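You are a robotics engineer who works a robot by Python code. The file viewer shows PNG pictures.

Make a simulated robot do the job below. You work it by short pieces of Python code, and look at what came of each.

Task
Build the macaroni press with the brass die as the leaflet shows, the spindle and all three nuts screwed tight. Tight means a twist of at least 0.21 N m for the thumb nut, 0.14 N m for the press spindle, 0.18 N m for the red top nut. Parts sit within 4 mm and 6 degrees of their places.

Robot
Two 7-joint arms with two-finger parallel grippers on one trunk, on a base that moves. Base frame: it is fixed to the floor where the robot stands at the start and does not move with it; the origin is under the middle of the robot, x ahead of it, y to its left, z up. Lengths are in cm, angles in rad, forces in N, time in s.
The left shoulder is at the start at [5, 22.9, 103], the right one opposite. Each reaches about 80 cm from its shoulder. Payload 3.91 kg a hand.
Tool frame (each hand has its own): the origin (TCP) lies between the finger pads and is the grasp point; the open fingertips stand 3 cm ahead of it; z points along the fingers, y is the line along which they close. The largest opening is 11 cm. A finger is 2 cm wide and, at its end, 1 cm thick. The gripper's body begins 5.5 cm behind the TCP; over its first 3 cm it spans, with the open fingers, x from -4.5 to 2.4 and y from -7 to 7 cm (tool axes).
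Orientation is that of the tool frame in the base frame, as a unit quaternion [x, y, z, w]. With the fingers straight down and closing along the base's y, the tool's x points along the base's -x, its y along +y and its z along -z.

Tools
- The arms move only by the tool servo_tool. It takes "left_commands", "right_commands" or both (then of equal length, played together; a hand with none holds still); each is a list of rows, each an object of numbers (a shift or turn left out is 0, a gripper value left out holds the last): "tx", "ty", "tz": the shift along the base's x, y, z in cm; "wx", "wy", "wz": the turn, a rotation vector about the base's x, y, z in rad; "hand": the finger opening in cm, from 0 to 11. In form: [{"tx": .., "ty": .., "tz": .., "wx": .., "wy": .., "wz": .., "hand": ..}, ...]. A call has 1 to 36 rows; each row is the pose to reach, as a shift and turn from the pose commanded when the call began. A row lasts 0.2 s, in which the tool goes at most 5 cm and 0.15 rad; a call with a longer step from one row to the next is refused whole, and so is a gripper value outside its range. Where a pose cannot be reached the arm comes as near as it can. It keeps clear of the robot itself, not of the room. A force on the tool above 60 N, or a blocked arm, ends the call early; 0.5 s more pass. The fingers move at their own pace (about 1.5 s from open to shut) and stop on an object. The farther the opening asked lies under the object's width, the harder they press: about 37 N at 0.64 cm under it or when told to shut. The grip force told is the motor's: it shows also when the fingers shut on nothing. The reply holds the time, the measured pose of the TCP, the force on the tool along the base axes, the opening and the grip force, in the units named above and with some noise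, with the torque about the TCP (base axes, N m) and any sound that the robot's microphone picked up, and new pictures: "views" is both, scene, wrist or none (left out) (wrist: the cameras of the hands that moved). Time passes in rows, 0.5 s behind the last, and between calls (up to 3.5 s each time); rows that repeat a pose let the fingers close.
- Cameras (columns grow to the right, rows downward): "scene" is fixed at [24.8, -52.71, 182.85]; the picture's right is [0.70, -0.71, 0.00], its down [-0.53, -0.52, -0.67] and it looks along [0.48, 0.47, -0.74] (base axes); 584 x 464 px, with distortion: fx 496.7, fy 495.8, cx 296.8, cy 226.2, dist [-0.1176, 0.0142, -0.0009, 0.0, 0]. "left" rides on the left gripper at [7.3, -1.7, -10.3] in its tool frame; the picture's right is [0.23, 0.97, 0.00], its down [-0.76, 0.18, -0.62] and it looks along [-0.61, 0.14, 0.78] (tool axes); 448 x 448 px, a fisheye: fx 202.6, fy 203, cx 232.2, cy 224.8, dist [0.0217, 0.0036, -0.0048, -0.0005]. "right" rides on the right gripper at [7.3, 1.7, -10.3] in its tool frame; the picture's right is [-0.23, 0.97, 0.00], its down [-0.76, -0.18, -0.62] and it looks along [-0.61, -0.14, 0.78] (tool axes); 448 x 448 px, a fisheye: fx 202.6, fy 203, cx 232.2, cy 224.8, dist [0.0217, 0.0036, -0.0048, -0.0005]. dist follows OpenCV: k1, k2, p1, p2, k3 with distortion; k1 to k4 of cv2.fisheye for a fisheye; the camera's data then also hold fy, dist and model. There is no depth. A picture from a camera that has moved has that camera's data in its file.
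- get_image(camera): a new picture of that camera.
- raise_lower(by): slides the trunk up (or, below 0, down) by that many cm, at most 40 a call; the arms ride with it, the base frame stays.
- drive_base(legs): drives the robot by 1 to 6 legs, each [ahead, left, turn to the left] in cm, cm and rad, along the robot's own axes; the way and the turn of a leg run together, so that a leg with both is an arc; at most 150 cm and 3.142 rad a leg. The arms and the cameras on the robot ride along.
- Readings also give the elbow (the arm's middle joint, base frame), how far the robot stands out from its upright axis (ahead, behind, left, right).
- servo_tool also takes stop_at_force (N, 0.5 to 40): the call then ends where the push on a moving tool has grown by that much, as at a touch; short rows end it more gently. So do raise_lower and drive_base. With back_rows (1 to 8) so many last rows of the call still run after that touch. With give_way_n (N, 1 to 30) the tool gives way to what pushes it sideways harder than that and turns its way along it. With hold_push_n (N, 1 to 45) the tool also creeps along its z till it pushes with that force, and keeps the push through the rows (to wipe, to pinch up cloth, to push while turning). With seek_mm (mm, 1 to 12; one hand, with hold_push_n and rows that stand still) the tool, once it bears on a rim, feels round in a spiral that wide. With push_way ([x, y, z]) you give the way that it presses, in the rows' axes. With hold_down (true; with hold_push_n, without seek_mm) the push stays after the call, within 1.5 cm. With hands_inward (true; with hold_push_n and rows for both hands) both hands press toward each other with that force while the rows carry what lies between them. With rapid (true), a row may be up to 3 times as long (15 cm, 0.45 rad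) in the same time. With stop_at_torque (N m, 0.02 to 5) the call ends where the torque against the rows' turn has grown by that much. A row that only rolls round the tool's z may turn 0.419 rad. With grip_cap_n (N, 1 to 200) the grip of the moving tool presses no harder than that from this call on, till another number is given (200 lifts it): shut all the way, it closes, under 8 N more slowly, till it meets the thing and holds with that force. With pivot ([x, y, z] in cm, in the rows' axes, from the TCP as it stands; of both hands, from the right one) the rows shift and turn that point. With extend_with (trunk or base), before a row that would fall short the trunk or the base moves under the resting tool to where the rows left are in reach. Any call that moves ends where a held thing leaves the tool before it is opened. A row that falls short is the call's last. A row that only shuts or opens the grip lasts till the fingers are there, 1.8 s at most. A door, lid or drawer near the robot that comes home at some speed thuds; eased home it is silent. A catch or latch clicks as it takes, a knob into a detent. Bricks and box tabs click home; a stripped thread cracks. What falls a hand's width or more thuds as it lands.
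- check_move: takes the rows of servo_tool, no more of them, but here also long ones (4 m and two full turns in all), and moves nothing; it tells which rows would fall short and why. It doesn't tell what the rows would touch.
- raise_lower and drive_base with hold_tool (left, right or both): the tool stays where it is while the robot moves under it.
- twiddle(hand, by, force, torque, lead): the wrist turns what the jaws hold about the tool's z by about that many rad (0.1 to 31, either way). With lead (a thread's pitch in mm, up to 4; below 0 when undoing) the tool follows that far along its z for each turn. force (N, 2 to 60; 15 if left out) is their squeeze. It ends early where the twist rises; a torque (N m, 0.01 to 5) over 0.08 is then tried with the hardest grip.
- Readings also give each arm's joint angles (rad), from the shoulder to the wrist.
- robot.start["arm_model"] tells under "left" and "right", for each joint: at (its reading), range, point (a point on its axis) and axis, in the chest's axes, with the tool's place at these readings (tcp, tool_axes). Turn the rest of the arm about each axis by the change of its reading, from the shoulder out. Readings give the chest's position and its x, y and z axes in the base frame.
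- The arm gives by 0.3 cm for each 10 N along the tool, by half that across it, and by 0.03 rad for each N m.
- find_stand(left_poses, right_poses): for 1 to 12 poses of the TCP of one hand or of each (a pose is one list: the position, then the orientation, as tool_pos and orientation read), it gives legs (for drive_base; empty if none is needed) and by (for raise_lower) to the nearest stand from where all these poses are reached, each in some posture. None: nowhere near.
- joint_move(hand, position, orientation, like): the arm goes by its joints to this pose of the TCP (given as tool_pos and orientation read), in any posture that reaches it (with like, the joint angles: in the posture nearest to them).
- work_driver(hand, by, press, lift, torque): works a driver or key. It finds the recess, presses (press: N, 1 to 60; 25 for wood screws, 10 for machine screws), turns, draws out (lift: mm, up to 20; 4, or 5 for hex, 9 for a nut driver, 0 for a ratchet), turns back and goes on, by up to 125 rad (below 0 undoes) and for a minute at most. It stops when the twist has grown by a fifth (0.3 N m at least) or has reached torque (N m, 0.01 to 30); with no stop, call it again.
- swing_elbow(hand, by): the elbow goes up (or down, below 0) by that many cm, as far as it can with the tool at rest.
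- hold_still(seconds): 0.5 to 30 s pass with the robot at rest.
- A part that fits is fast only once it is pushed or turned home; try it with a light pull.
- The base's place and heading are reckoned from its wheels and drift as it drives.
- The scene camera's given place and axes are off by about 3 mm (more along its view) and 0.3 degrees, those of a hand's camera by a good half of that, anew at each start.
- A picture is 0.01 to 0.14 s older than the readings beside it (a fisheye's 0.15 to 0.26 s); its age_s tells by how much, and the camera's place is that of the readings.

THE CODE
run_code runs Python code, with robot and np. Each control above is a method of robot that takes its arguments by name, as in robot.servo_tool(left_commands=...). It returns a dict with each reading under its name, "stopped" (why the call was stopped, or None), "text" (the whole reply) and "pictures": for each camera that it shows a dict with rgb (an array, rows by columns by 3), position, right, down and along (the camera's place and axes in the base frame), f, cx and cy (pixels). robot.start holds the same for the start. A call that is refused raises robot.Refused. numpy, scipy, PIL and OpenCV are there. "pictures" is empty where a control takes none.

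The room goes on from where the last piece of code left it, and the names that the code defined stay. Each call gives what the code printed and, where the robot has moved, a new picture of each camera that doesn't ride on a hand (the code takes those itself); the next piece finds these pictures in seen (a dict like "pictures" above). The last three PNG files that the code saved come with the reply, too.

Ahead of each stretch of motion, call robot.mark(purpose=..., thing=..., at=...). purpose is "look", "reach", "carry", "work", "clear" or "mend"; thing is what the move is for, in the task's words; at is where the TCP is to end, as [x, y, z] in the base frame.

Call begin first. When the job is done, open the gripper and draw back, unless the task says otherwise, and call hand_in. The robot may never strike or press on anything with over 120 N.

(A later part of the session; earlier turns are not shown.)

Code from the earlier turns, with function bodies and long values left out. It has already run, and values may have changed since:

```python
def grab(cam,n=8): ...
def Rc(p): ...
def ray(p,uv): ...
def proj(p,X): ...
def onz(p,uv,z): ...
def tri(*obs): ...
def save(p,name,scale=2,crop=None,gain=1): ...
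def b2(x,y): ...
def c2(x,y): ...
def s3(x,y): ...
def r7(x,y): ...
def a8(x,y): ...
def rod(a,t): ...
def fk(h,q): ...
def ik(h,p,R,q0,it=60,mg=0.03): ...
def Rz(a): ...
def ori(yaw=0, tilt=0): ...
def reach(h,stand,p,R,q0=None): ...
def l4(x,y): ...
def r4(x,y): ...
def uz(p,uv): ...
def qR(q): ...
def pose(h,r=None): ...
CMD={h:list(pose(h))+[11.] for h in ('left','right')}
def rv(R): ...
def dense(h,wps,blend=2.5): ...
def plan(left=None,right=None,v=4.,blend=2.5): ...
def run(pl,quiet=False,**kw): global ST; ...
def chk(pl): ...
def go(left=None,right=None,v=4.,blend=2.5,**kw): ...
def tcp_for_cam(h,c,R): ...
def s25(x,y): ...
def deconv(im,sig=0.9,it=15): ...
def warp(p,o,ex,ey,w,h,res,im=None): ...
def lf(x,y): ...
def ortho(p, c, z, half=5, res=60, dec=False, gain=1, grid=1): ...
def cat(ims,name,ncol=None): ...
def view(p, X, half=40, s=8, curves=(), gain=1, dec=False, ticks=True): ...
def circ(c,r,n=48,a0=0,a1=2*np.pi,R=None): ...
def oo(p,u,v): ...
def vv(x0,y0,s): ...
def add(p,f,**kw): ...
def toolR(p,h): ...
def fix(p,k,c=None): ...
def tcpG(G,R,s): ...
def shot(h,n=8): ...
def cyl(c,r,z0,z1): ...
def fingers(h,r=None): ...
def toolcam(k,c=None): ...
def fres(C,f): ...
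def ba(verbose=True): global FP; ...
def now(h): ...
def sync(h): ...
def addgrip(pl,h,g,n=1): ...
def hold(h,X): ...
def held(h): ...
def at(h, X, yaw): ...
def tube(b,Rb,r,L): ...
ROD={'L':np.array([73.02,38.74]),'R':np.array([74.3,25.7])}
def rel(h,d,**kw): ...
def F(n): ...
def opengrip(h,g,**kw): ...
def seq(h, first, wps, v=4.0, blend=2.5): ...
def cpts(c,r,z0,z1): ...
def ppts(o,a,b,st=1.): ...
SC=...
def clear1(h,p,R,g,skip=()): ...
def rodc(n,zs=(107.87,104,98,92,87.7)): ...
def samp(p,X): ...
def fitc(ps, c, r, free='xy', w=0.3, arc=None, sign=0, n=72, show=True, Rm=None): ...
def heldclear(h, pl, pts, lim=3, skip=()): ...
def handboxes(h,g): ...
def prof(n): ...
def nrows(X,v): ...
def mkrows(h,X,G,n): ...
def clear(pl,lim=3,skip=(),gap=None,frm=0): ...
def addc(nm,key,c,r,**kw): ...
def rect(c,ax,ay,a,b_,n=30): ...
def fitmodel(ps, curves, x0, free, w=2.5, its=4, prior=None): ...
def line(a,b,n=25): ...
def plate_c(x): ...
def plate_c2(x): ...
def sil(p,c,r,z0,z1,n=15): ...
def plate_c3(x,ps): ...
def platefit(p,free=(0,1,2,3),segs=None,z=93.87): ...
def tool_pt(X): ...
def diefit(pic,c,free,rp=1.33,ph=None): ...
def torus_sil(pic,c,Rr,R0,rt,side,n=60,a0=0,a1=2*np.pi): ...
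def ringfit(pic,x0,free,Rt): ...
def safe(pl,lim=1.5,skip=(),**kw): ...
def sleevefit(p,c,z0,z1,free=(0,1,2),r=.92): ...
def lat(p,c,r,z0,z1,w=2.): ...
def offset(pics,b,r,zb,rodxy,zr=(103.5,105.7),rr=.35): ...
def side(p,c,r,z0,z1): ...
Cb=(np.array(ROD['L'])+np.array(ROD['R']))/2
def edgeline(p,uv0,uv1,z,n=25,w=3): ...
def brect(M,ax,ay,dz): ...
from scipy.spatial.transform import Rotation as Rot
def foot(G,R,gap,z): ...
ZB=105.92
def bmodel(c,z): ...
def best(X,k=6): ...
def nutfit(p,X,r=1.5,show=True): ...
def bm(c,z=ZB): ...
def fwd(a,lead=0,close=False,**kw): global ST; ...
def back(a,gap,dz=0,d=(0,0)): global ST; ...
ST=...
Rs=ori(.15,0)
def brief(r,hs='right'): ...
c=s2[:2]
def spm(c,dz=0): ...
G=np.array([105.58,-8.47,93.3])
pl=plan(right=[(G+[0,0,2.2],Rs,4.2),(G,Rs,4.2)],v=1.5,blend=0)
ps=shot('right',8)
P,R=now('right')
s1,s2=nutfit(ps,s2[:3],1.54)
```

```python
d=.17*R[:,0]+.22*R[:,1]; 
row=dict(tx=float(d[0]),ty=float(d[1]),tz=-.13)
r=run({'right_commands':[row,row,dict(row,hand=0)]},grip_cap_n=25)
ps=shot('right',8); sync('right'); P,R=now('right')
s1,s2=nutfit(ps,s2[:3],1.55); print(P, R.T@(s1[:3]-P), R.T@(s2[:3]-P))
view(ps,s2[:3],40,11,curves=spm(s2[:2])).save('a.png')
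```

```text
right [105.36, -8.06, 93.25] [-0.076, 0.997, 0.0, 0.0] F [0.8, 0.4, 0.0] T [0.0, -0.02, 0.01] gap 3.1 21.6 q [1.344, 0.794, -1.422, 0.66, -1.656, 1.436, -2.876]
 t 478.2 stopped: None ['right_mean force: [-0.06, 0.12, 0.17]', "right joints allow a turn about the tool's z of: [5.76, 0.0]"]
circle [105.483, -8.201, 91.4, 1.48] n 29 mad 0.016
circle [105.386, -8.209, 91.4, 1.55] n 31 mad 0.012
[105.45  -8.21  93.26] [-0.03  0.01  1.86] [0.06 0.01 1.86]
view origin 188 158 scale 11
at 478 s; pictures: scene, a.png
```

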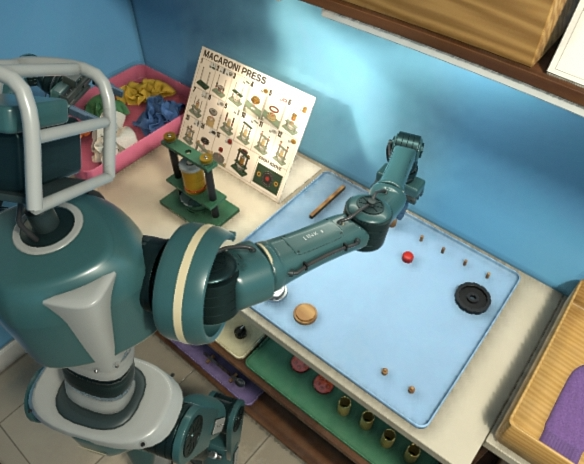

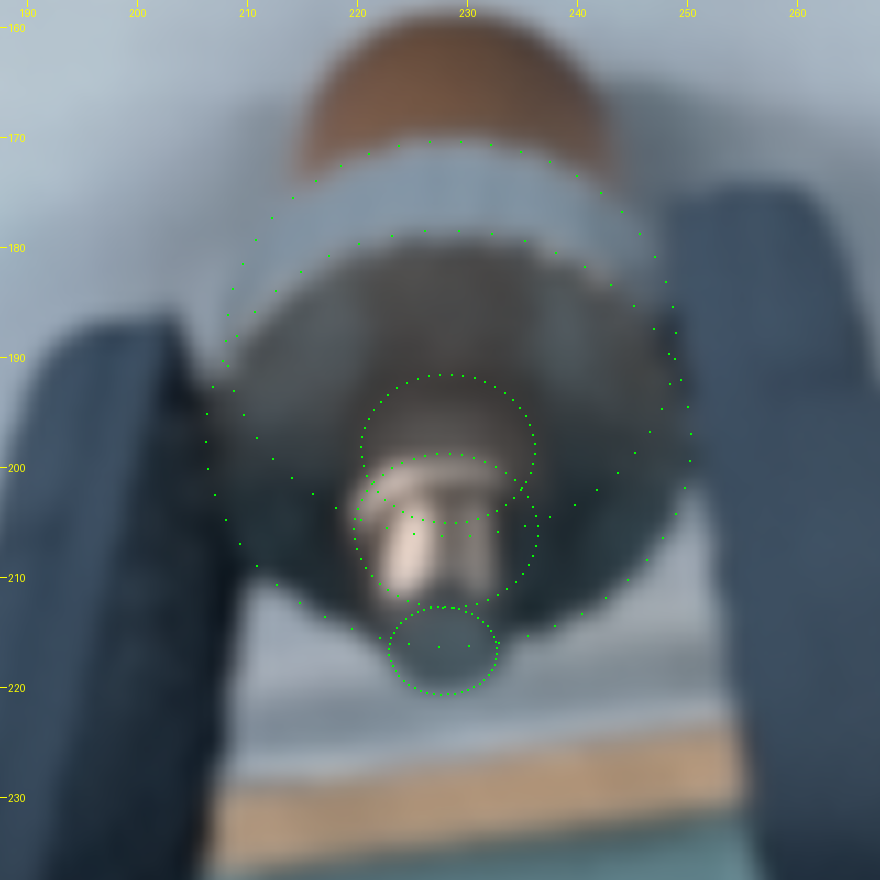

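```python
SP_T=np.array([.03,.01,1.88])
Rp=ori(.65,0)
Tg=np.r_[Cb+[.03,0],ZB+1.3+6.55]-Rp@np.array([.03,.01,0]); print(Tg)
robot.mark(purpose='carry',thing='press spindle',at=[float(Cb[0]),float(Cb[1]),110.5])
pl=plan(right=[rel('right',[0,0,4.6])],v=.9); chk(pl)
r=run(pl,stop_at_force=8)
ps=shot('right',6); sync('right'); P,R=now('right')
view(ps,[105.45,-8.21,91],60,7,curves=[circ([105.45,-8.21,86.7],1.2),circ([105.45,-8.21,90.05],1.2)]).save('a.png')
```

```text
[ 73.64  32.17 113.77]
7 rows: every row is in reach
right [105.2, -8.23, 97.73] [-0.076, 0.997, 0.0, 0.0] F [1.3, -0.6, -1.1] T [-0.01, 0.02, 0.01] gap 3.09 21.4 q [1.424, 0.834, -1.421, 0.731, -1.669, 1.525, -2.843]
 t 480.7 stopped: None ["right joints allow a turn about the tool's z of: [5.76, 0.0]"]
view origin 171 111 scale 7
at 481 s; pictures: scene, a.png
```

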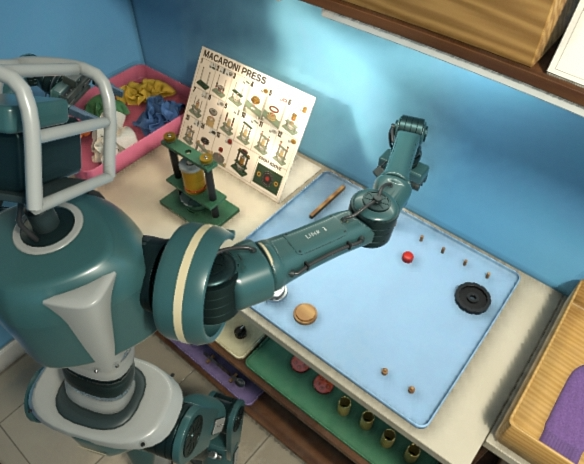

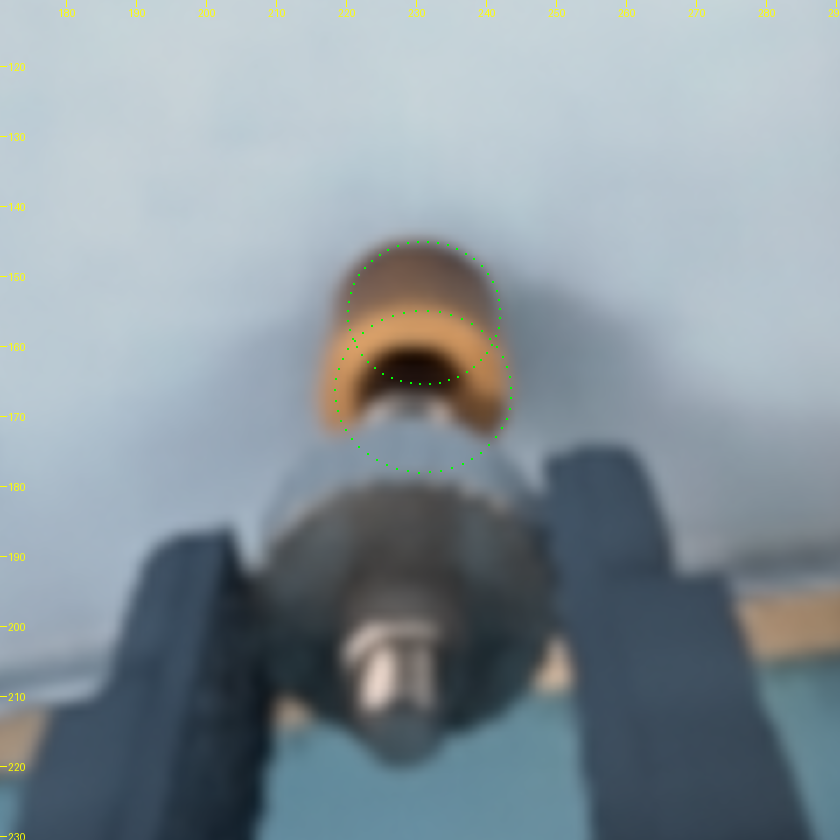

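```python
SC['stand']=cpts([105.4,-8.25],1.2,86.7,90.1); SC.pop('spindle')
pl=plan(right=[(P+[-3,1,2.5],None,None),(np.array([84,14,112.]),ori(.5,0),None),(Tg+[5.5,-4,2.2],Rp,None),(Tg+[0,0,1.0],Rp,None),(Tg,Rp,None)],v=4.4)
safe(pl,lim=1,gap=3.1)
try: print(heldclear('right',pl,cpts([0,0],.7,3.2,6.55)))
except Exception as e: print('hc',e)
```

```text
right clearances {'shelf': (0.9, 'j6', 13), 'wall': (2.1, 'motor', 1)}
16 rows: every row is in reach
Traceback (most recent call last):
  File "code168", line 3, in <module>
    safe(pl,lim=1,gap=3.1)
    ~~~~^^^^^^^^^^^^^^^^^^
  File "code86", line 4, in safe
    assert m>=lim and r['text'].startswith('every row')
           ^^^^^^^^^^^^^^^^^^^^^^^^^^^^^^^^^^^^^^^^^^^^
AssertionError
at 481 s; pictures: scene
```

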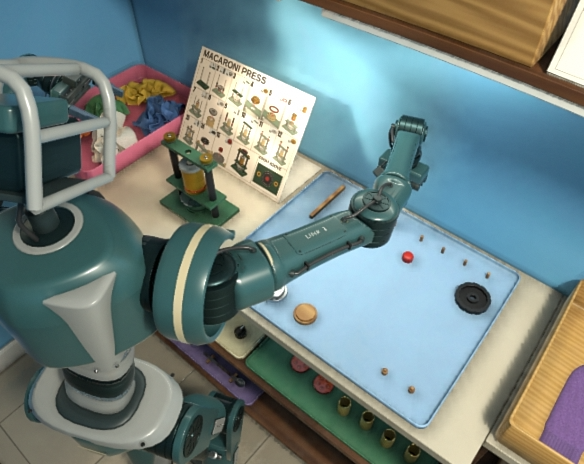

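```python
pl=plan(right=[(P+[-3,1,2.5],None,None),(np.array([81,14,110.]),ori(.5,0),None),(np.array([77.3,29.,114.1]),Rp,None),(Tg,Rp,None)],v=4.4,blend=1.5)
safe(pl,lim=1.5,gap=3.1)
tips=np.array([CMD['right'][0]+[q.get('tx',0),q.get('ty',0),q.get('tz',0)-6.55] for q in pl['right_commands']])
tt=np.vstack([np.linspace(tips[i],tips[i+1],10) for i in range(len(tips)-1)])
for k in ('nutR','bridge','lgR','stand','red'): print(k,np.min(np.linalg.norm(tt[:,None]-SC[k][None],axis=2)).round(2))
```

```text
right clearances {'wall': (2.1, 'motor', 1), 'nutR': (2.2, 'tip+', 12), 'rodR': (2.5, 'tip+', 12)}
15 rows: every row is in reach
nutR 2.2
bridge 1.33
lgR 3.39
stand 2.12
red 11.35
at 481 s; pictures: scene
```

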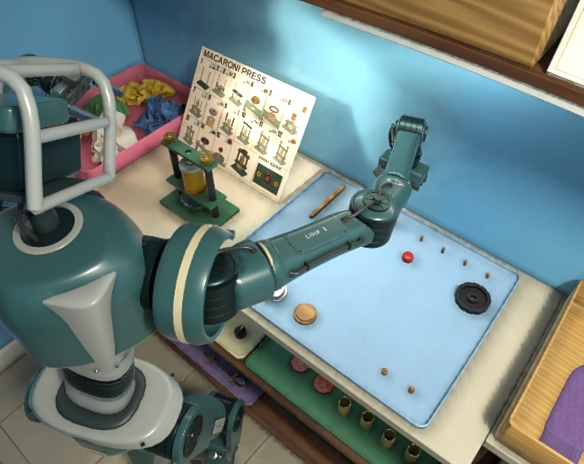

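```python
r=run(pl)
pr=shot('right',8); pl_=shot('left',8)
sync('right'); P,R=now('right'); Sw=P+R@SP_T; print(P,Sw)
cv=side(pl_,Sw[:2],.65,Sw[2]-4.6,Sw[2]-1.35)+side(pl_,Sw[:2],1.55,Sw[2]-1.35,Sw[2])+[circ([*Sw[:2],ZB],.76)]
a=view(pr,Sw-[0,0,4],36,11,curves=[circ(Sw,1.55),circ([*Sw[:2],ZB],.76),circ(Sw-[0,0,4.6],.6)],gain=1.1); b=view(pl_,Sw-[0,0,3.3],22,18,curves=cv,gain=1.2).rotate(180)
cat([a,b],'a.png')
```

```text
right [73.48, 32.51, 113.7] [-0.323, 0.946, 0.002, -0.004] F [-0.3, -0.1, -1.0] T [0.0, 0.01, 0.0] gap 3.09 20.8 q [1.742, 0.08, -1.454, 1.136, -1.461, 1.759, -2.164]
 t 484.2 stopped: None ["right joints allow a turn about the tool's z of: [5.236, -0.698]"]
[ 73.65  32.36 113.77] [ 73.6   32.34 111.89]
view origin 193 139 scale 11
view origin 191 121 scale 18
at 484 s; pictures: scene, a.png
```

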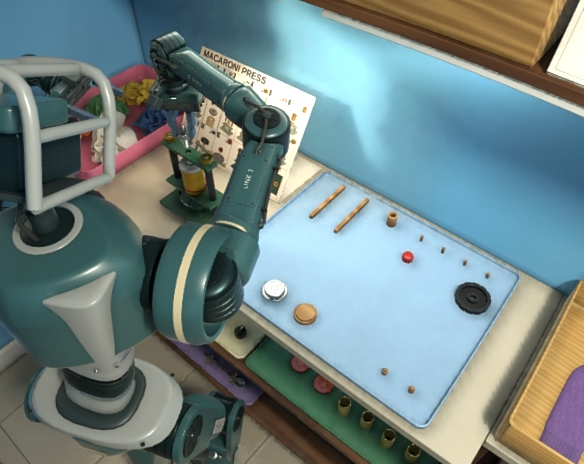

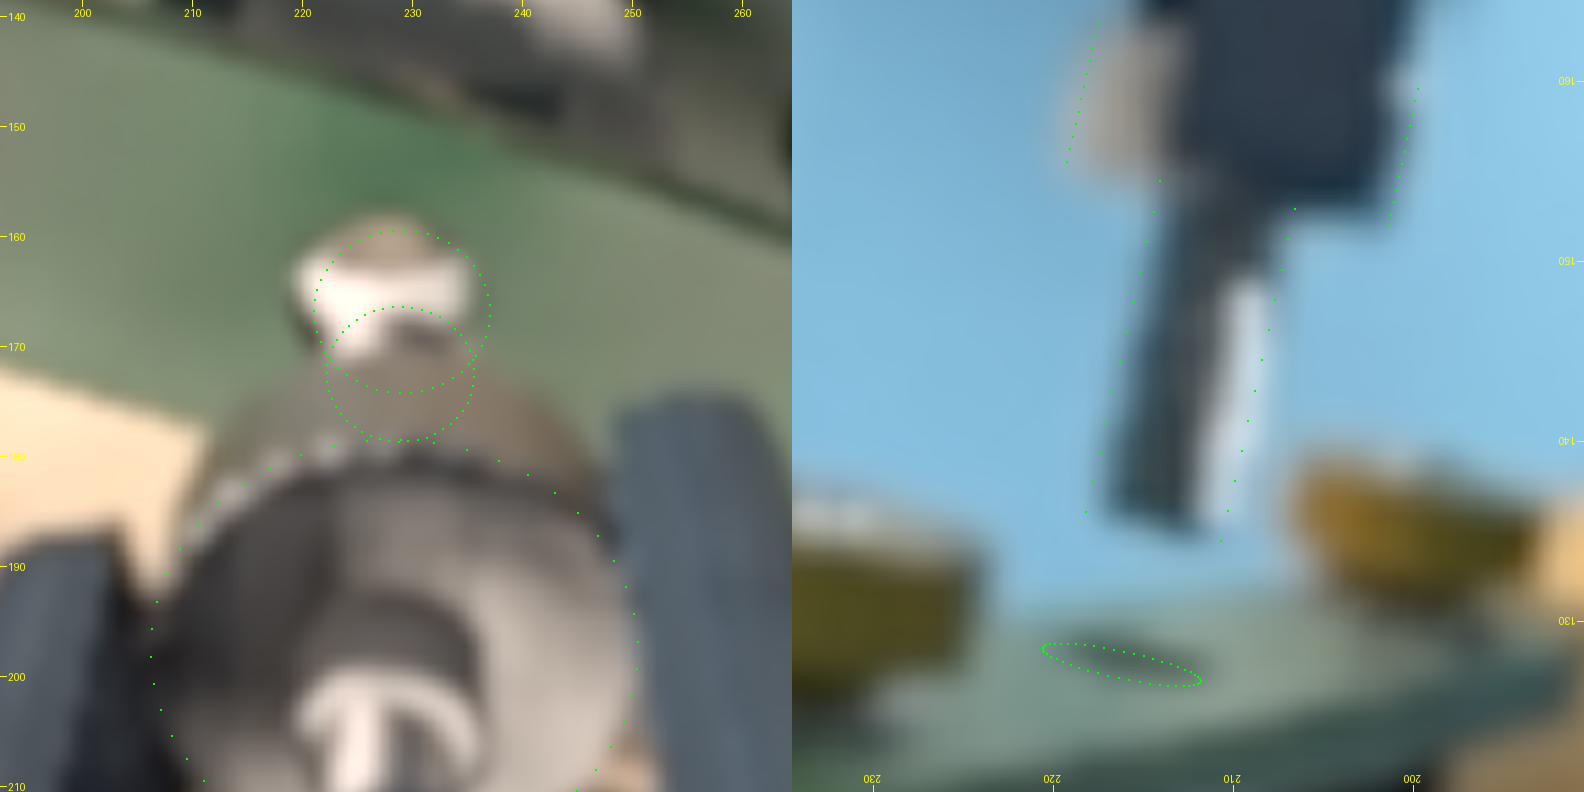

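```python
hf=fitc(pr,np.r_[Sw[:2],ZB]+.12*R[:,0]-.2*R[:,1],.76,'xy',w=.18,arc=[(-95,95)]); print('hole-spindle',R.T@(hf[:3]-Sw))
for k in 'LR':
    q=fitc(pr,[*ROD[k],107.6],1.48,'xyr',w=.3,arc=[(85,275)]); 
    globals()['q'+k]=q
mid=(qL[:3]+qR[:3])/2; print(mid, R.T@(mid-Sw))
print(lat(pl_,Sw[:2],.63,Sw[2]-4.4,Sw[2]-2.0)[1:],lat(pl_,Sw[:2],.63,Sw[2]-4.4,Sw[2]-2.0)[0]@Sw[:2])
view(pr,Sw-[0,0,4],110,5,curves=[circ(hf[:3],.76),circ(qL[:3],qL[3]),circ(qR[:3],qR[3])]).save('a.png')
```

```text
circle [73.632, 32.13, 105.92, 0.76] n 38 mad 0.034
hole-spindle [ 0.06 -0.2   5.97]
circle [72.957, 38.721, 107.6, 1.514] n 38 mad 0.027
circle [74.331, 25.607, 107.6, 1.471] n 38 mad 0.024
[ 73.64  32.16 107.6 ] [ 0.05 -0.18  4.29]
fit [(14, 0.02, 0.11), (14, 0.03, 0.16)]
fit [(14, 0.02, 0.11), (14, 0.03, 0.16)]
(np.float64(80.07184532369452), np.float64(0.4051081450136845)) 79.9700689022047
view origin 119 65 scale 5
at 484 s; pictures: a.png
```

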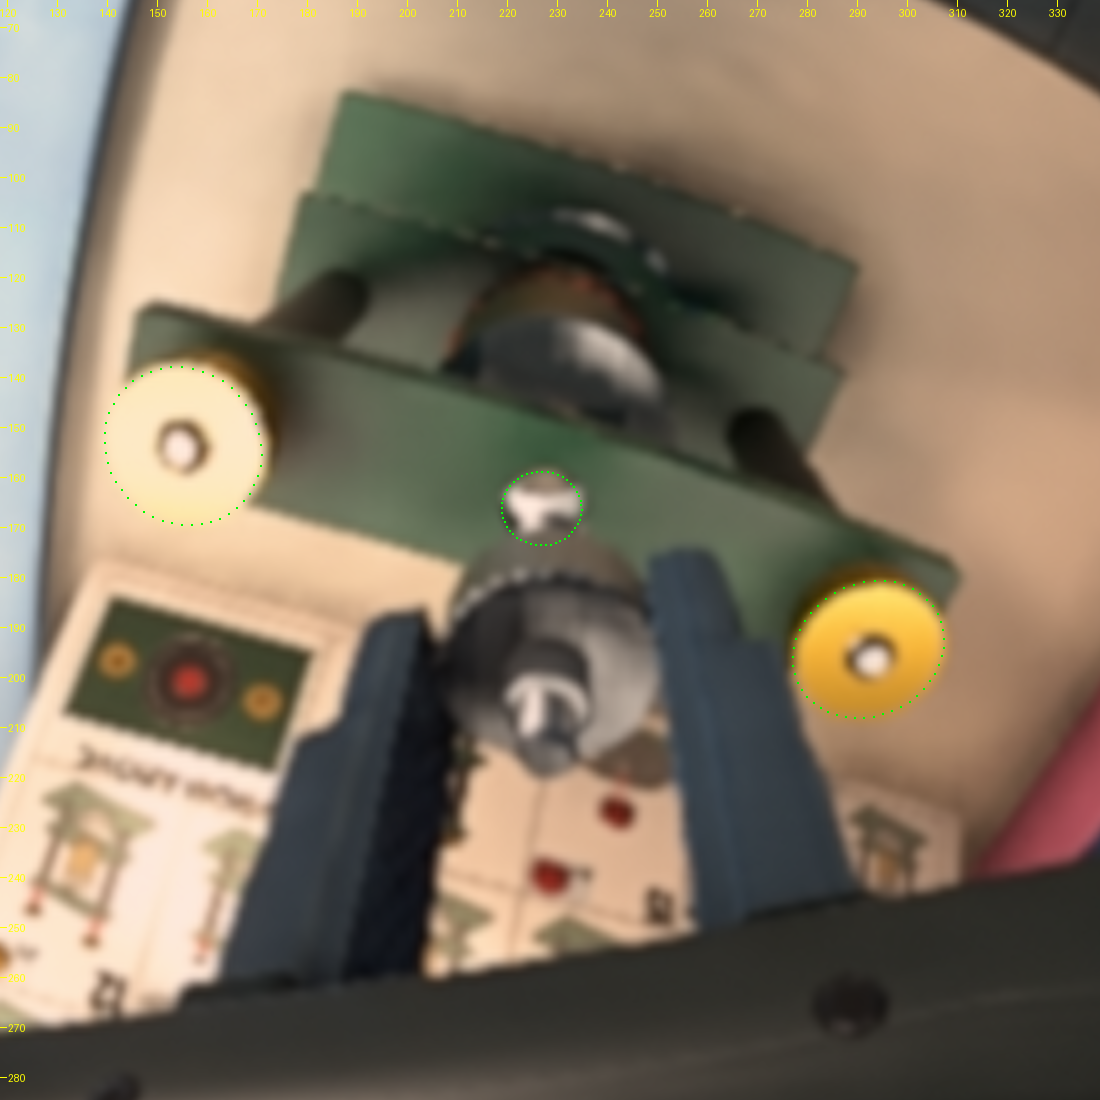

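```python
d=.07*R[:,0]-.17*R[:,1]; d[2]=0
Rp=ori(.65,0)
P0=CMD['right'][0]
r=run(plan(right=[(P0+d+[0,0,-.8],Rp,None),(P0+d+[0,0,-4.7],Rp,None)],v=.35,blend=0),stop_at_force=3.5)
pr=shot('right',8); pl_=shot('left',8)
sync('right'); P,R=now('right'); Sw=P+R@SP_T; print(P,Sw,'tip z',P[2]-6.48)
cv=side(pl_,Sw[:2],.65,Sw[2]-4.6,Sw[2]-1.35)+side(pl_,Sw[:2],1.55,Sw[2]-1.35,Sw[2])+[circ([*Sw[:2],ZB],.76)]
a=view(pr,Sw-[0,0,3],36,11,curves=[circ(Sw,1.55),circ([*Sw[:2],ZB],.76)],gain=1.1); b=view(pl_,Sw-[0,0,3.3],26,15,curves=cv,gain=1.2).rotate(180)
cat([a,b],'a.png')
```

```text
Traceback (most recent call last):
  File "code172", line 4, in <module>
    r=run(plan(right=[(P0+d+[0,0,-.8],Rp,None),(P0+d+[0,0,-4.7],Rp,None)],v=.35,blend=0),stop_at_force=3.5)
          ~~~~^^^^^^^^^^^^^^^^^^^^^^^^^^^^^^^^^^^^^^^^^^^^^^^^^^^^^^^^^^^^^^^^^^^^^^^^^^
  File "code11", line 41, in plan
    return {h+'_commands':mkrows(h,X,G,n) for h,(X,G) in D.items()}
                          ~~~~~~^^^^^^^^^
  File "code47", line 13, in mkrows
    d=x[:3]-p0;w_=rv(qR(x[3:7]/np.linalg.norm(x[3:7]))@R0_.T);a=np.linalg.norm(w_)
                     ~~^^^^^^^^^^^^^^^^^^^^^^^^^^^^^^^
TypeError: 'numpy.ndarray' object is not callable
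at 484 s; pictures: none, as the robot has not moved
```

```python
def qR(q): return Rot.from_quat(np.array(q,float)).as_matrix()
pl=plan(right=[(P0+d+[0,0,-.8],Rp,None),(P0+d+[0,0,-4.7],Rp,None)],v=.35,blend=0)
print(len(pl['right_commands']),pl['right_commands'][2],pl['right_commands'][-1])
assert abs(pl['right_commands'][-1]['tz']+4.7)<.01 and max(abs(pl['right_commands'][-1].get(k,0)) for k in ('wx','wy','wz'))<.03
r=run(pl,stop_at_force=3.5)
pr=shot('right',8); pl_=shot('left',8)
sync('right'); P,R=now('right'); Sw=P+R@SP_T; print(P,Sw,'tip z',P[2]-6.48)
cv=side(pl_,Sw[:2],.65,Sw[2]-4.6,Sw[2]-1.35)+side(pl_,Sw[:2],1.55,Sw[2]-1.35,Sw[2])+[circ([*Sw[:2],ZB],.76)]
a=view(pr,Sw-[0,0,3],36,11,curves=[circ(Sw,1.55),circ([*Sw[:2],ZB],.76)],gain=1.1); b=view(pl_,Sw-[0,0,3.3],26,15,curves=cv,gain=1.2).rotate(180)
cat([a,b],'a.png')
```

```text
16 {'tx': 0.04037586784293978, 'ty': -0.14892262691331126, 'tz': -0.6714285714285779, 'wx': 0.0019020065782606513, 'wy': -0.006370525597624445, 'wz': -0.004524560508613384, 'hand': 0.0} {'tx': 0.04810741700435983, 'ty': -0.1774397256839464, 'tz': -4.700000000000003, 'wx': 0.0022662206021207593, 'wy': -0.007590413472110357, 'wz': -0.0053909657081929055, 'hand': 0.0}
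right [73.55, 32.19, 112.19] [-0.319, 0.948, -0.001, 0.001] F [-1.5, 0.2, -1.3] T [0.02, 0.06, -0.03] gap 3.09 20.5 q [1.717, 0.099, -1.47, 1.176, -1.482, 1.733, -2.142]
 t 486.2 stopped: stopped in row 8 (right hand): the force on the tool changed by as much as was asked; the commanded pose now lies on the row's line, as far along as the tool got ["right joints allow a turn about the tool's z of: [5.236, -0.873]"]
[ 73.67  32.14 112.32] [ 73.64  32.13 110.44] tip z 105.83705322736435
view origin 193 144 scale 11
view origin 188 108 scale 15
at 486 s; pictures: scene, a.png
```

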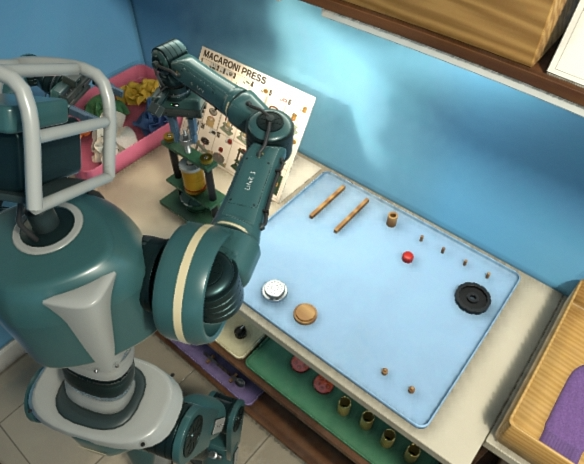

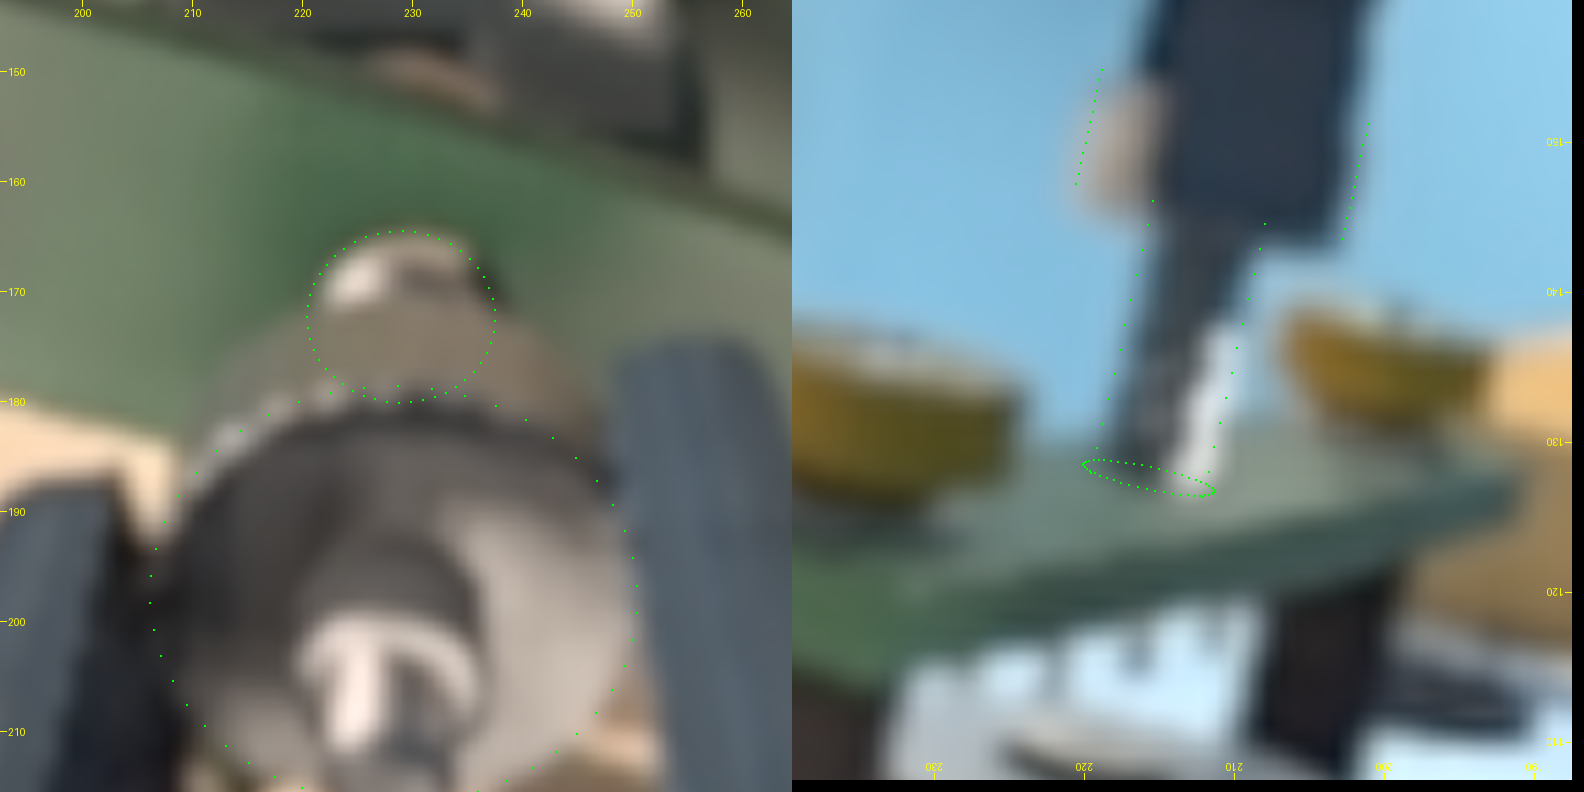

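```python
hf=fitc(pr,np.r_[Sw[:2],ZB]+.08*R[:,1],.76,'xy',w=.15,arc=[(-70,70)]); e=R.T@(hf[:3]-Sw); print('hole-spindle',e)
d=.07*R[:,1]
r=run({'right_commands':[dict(tx=float(d[0]),ty=float(d[1]))]*3},hold_push_n=4,seek_mm=1.5,push_way=[0,0,-1])
pr=shot('right',8); pl_=shot('left',8)
sync('right'); P,R=now('right'); Sw=P+R@SP_T; print(P,Sw,'tip z',P[2]-6.48)
cv=side(pl_,Sw[:2],.65,Sw[2]-4.6,Sw[2]-1.35)+side(pl_,Sw[:2],1.55,Sw[2]-1.35,Sw[2])+[circ([*Sw[:2],ZB],.76)]
a=view(pr,Sw-[0,0,2],36,11,curves=[circ(Sw,1.55),circ([*Sw[:2],ZB],.76)],gain=1.1); b=view(pl_,Sw-[0,0,3.3],26,15,curves=cv,gain=1.2).rotate(180)
cat([a,b],'a.png')
```

```text
circle [73.631, 32.238, 105.92, 0.76] n 28 mad 0.018
hole-spindle [-0.04  0.1   4.52]
right [73.41, 32.33, 111.3] [-0.315, 0.949, 0.0, 0.005] F [0.2, 3.7, -0.2] T [0.08, -0.11, -0.03] gap 3.09 21.3 q [1.703, 0.103, -1.477, 1.192, -1.497, 1.716, -2.122]
 t 504.2 stopped: None ['right_mean force: [-0.92, 0.32, 2.15]', "right joints allow a turn about the tool's z of: [5.061, -0.873]", 'the right tool went since the first touch: [-0.01, -0.01, -0.01]']
[ 73.44  32.27 111.3 ] [ 73.43  32.26 109.42] tip z 104.81857207847534
view origin 193 149 scale 11
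view origin 189 102 scale 15
at 504 s; pictures: scene, a.png
```

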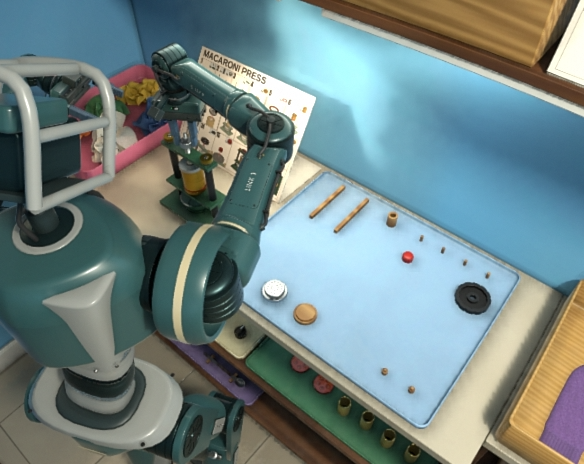

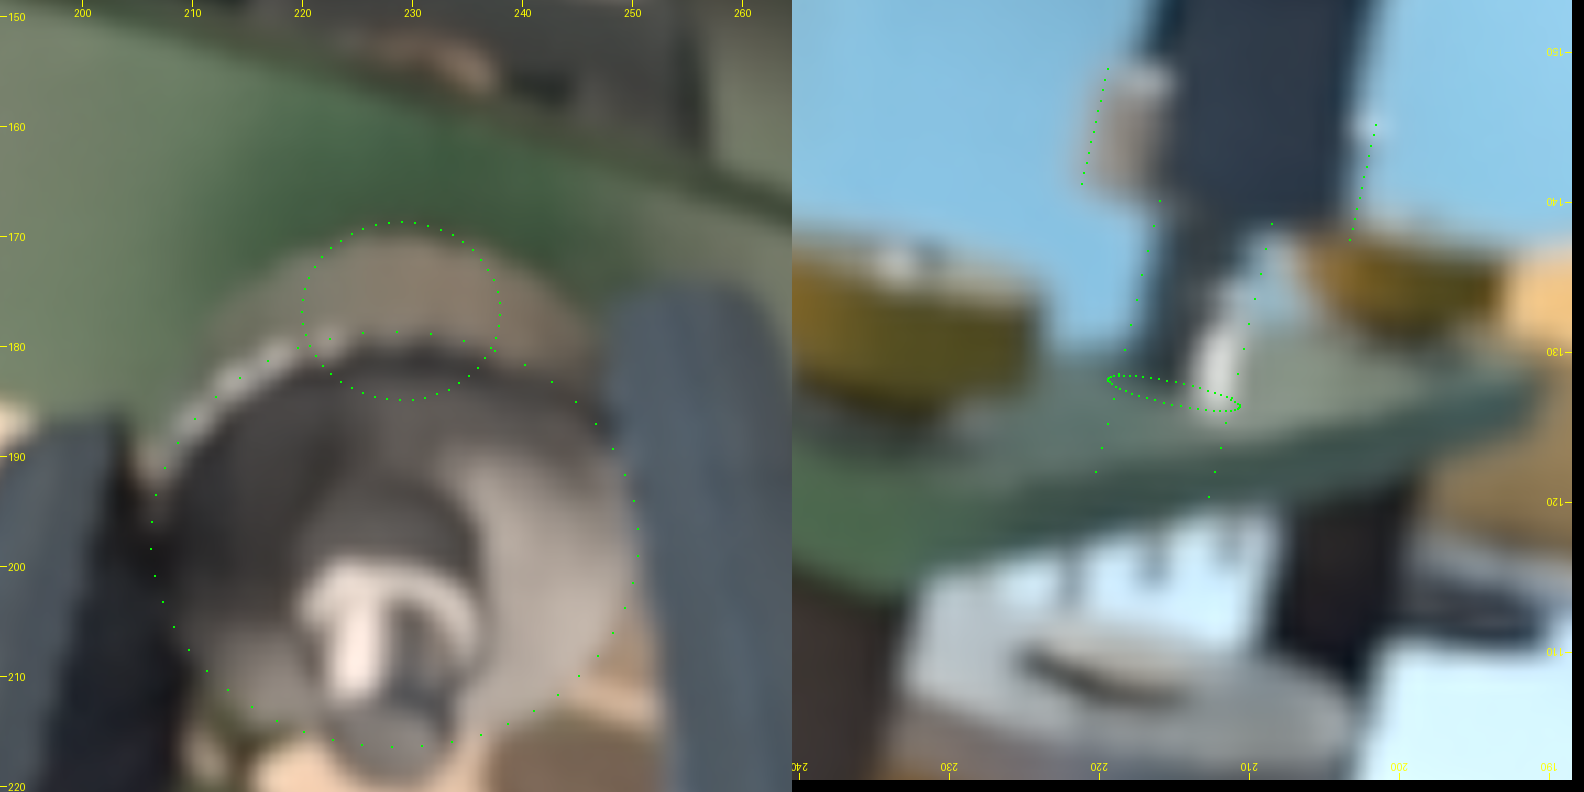

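```python
robot.mark(purpose='work',thing='press spindle',at=[float(Cb[0]),float(Cb[1]),109.2])
pl0=pl_; pr0=pr; z0=ST['right_tool_pos'][2]
rows=[dict(wz=-float(t),tx=.02*min(1,t),ty=.04*min(1,t)) for t in np.linspace(0,4.75,13)[1:]]
r=robot.servo_tool(right_commands=rows,hold_push_n=4,stop_at_torque=.1); ST=r; brief(r)
pr=shot('right',8); pl_=shot('left',8)
sync('right'); P,R=now('right'); Sw=P+R@SP_T; print(P,Sw,'tip z',P[2]-6.48)
uvs=np.array(proj(pl_,[*Cb,107])).ravel()
cat([view(pl0,uvs,26,15,gain=1.2).rotate(180),view(pl_,uvs,26,15,gain=1.2).rotate(180)],'a.png')
```

```text
right [73.41, 32.25, 110.87] [0.888, -0.461, -0.001, -0.003] F [0.8, 3.9, 2.2] T [-0.04, -0.01, 0.04] gap 3.09 20.7 q [1.782, 0.108, -1.616, 1.196, -1.37, 1.621, 2.602]
 t 507.4 stopped: None ["right joints allow a turn about the tool's z of: [0.349, -5.585]"]
[ 73.46  32.16 110.9 ] [ 73.47  32.15 109.02] tip z 104.41798903033586
view origin 188 107 scale 15
view origin 188 107 scale 15
at 507 s; pictures: scene, a.png
```

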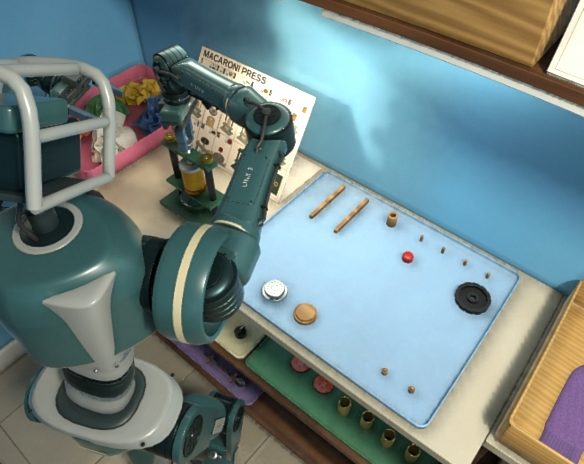

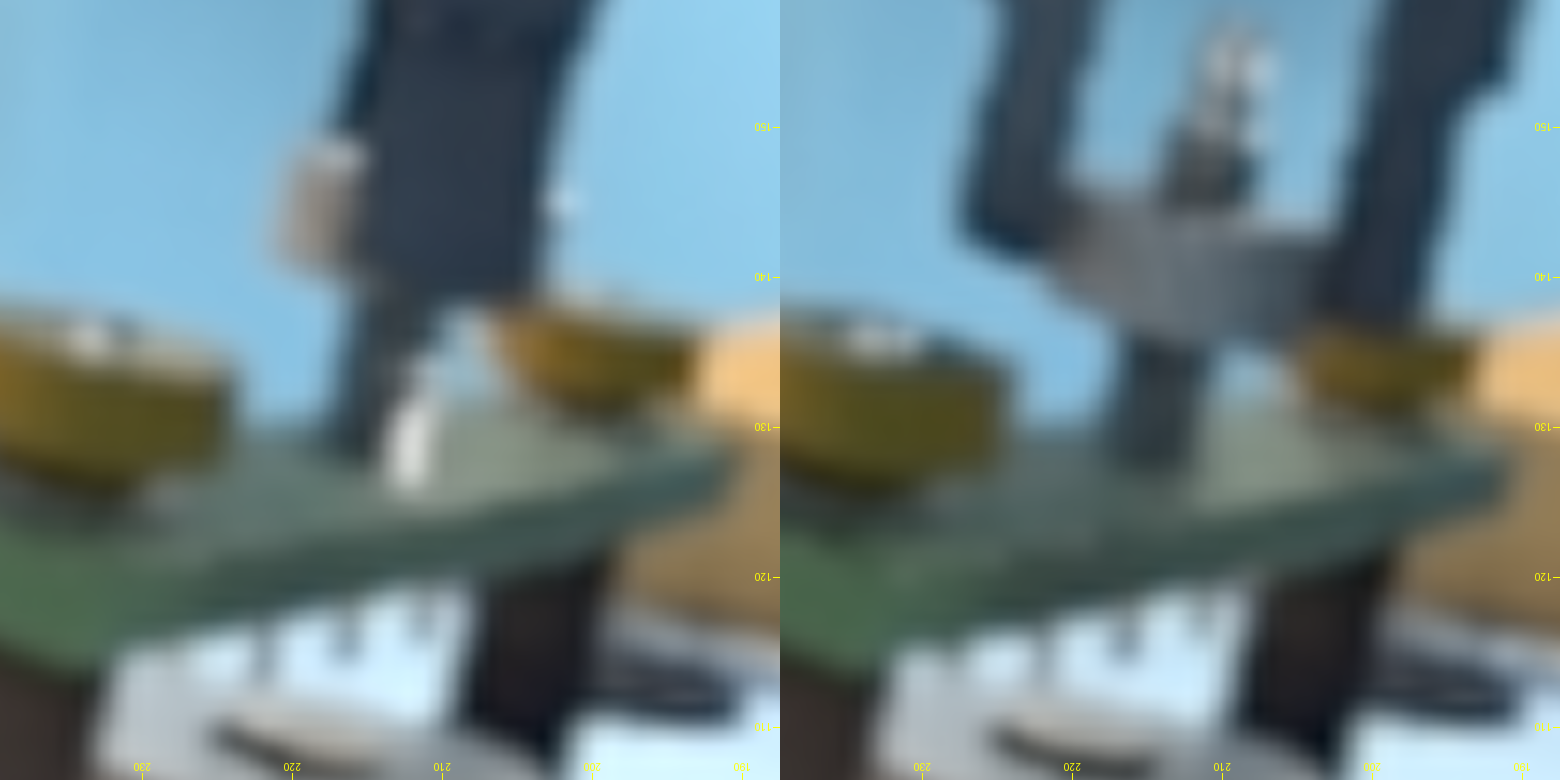

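```python
log=[]
for i in range(2):
    back(4.75,3.9,.1,(0.01,.05) if i==0 else (0,0))
    r=fwd(4.75,0,close=True,hold_push_n=3,stop_at_torque=.1)
    log.append(now('right')[0])
    if r['stopped']: break
print(np.round(log,2))
pr=shot('right',8); pl_=shot('left',8)
sync('right'); P,R=now('right'); Sw=P+R@SP_T
a=view(pr,Sw,36,11,curves=[circ(Sw,1.55)],gain=1.1)
cat([a,view(pl_,uvs,26,15,gain=1.2).rotate(180)],'a.png')
```

```text
right [73.59, 32.2, 110.88] [-0.324, 0.946, -0.001, 0.006] F [0.0, -0.3, -0.9] T [-0.01, -0.02, 0.01] gap 3.91 0.0 q [1.689, 0.105, -1.47, 1.196, -1.513, 1.719, -2.142]
 t 511.1 stopped: None ["right joints allow a turn about the tool's z of: [5.061, -0.873]"]
right [73.55, 32.33, 110.38] [0.888, -0.459, -0.002, -0.004] F [-1.1, 1.9, 2.5] T [-0.05, -0.02, 0.06] gap 3.09 22.0 q [1.754, 0.112, -1.585, 1.197, -1.403, 1.634, 2.604]
 t 515.2 stopped: None ["right joints allow a turn about the tool's z of: [0.349, -5.585]"]
right [73.6, 32.31, 110.42] [-0.322, 0.947, -0.001, 0.005] F [-1.0, -0.6, -0.5] T [-0.02, 0.01, 0.03] gap 3.89 0.0 q [1.679, 0.103, -1.464, 1.196, -1.522, 1.717, -2.136]
 t 518.6 stopped: None ["right joints allow a turn about the tool's z of: [5.061, -0.873]"]
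right [73.49, 32.28, 110.07] [0.888, -0.46, -0.004, -0.003] F [-1.6, 3.2, 1.5] T [0.01, 0.01, 0.03] gap 3.12 21.7 q [1.733, 0.112, -1.564, 1.201, -1.428, 1.642, 2.609]
 t 522.7 stopped: None ["right joints allow a turn about the tool's z of: [0.349, -5.585]"]
[[ 73.54  32.32 110.52]
 [ 73.48  32.22 110.29]]
view origin 192 163 scale 11
view origin 188 107 scale 15
at 523 s; pictures: scene, a.png
```

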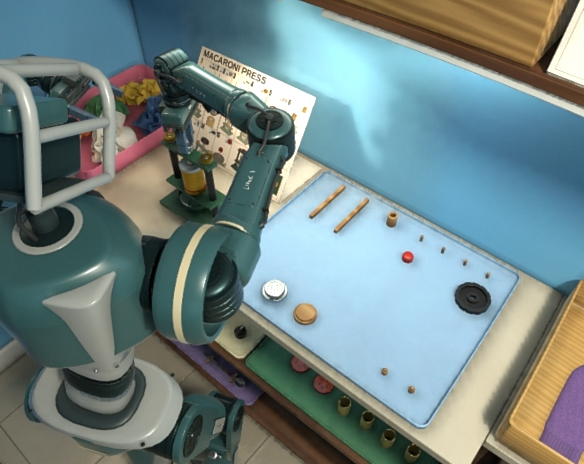

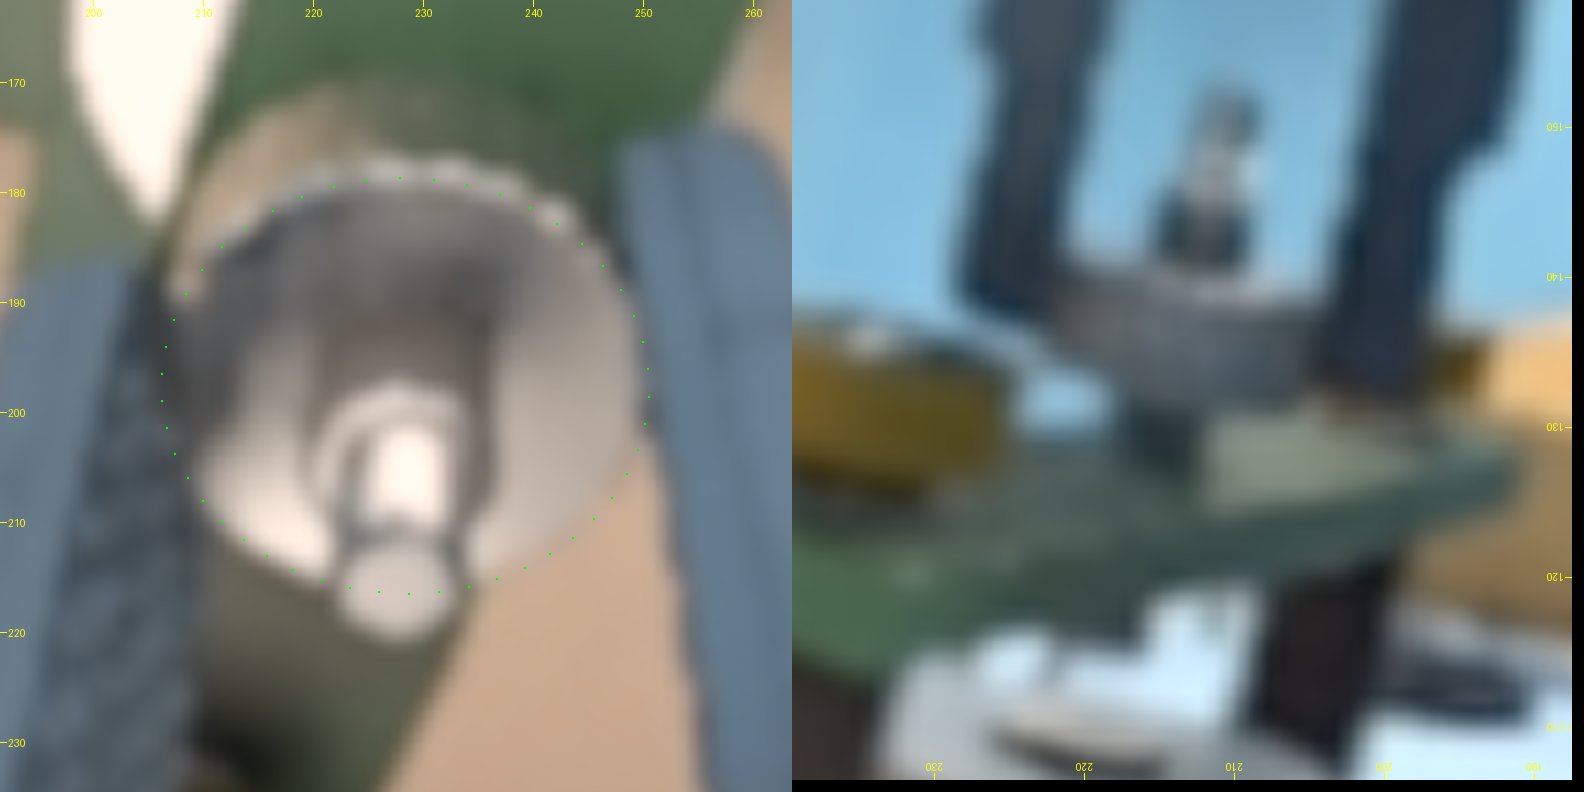

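```python
log=[]
for i in range(2):
    back(4.75,3.9,.08,(-0.015,.03) if i==0 else (0,0))
    r=fwd(4.75 if i==0 else 4.2,0,close=True,hold_push_n=3,stop_at_torque=.1)
    log.append(now('right')[0])
    if r['stopped']: break
print(np.round(log,2))
pr=shot('right',8); pl_=shot('left',8)
sync('right'); P,R=now('right'); Sw=P+R@SP_T
a=view(pr,Sw,36,11,curves=[circ(Sw,1.55)],gain=1.1)
cat([a,view(pl_,uvs+[0,-8],26,15,gain=1.2).rotate(180)],'a.png')
```

```text
right [73.64, 32.28, 110.12] [-0.324, 0.946, -0.001, 0.006] F [-0.1, 1.4, 0.0] T [0.0, 0.04, -0.01] gap 3.9 0.0 q [1.67, 0.103, -1.466, 1.199, -1.531, 1.714, -2.142]
 t 526.1 stopped: None ["right joints allow a turn about the tool's z of: [5.061, -0.873]"]
right [73.38, 32.33, 109.75] [0.887, -0.461, -0.002, -0.004] F [-3.1, -0.6, 2.1] T [0.01, 0.02, 0.04] gap 3.08 22.1 q [1.716, 0.11, -1.553, 1.201, -1.447, 1.646, 2.611]
 t 530.2 stopped: None ["right joints allow a turn about the tool's z of: [0.349, -5.585]"]
right [73.56, 32.37, 109.77] [-0.322, 0.947, 0.0, 0.003] F [0.1, 0.3, -0.1] T [-0.02, 0.0, 0.0] gap 3.89 0.1 q [1.663, 0.105, -1.466, 1.201, -1.534, 1.71, -2.136]
 t 533.4 stopped: None ["right joints allow a turn about the tool's z of: [5.061, -0.873]"]
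right [73.47, 32.51, 109.27] [0.979, -0.203, -0.002, -0.003] F [-2.4, -0.4, 1.8] T [-0.03, -0.03, 0.0] gap 3.09 21.8 q [1.695, 0.112, -1.531, 1.201, -1.47, 1.66, 2.063]
 t 537.3 stopped: None ["right joints allow a turn about the tool's z of: [0.873, -5.061]"]
[[ 73.45  32.35 109.88]
 [ 73.53  32.24 109.5 ]]
view origin 192 163 scale 11
view origin 188 99 scale 15
at 537 s; pictures: scene, a.png
```

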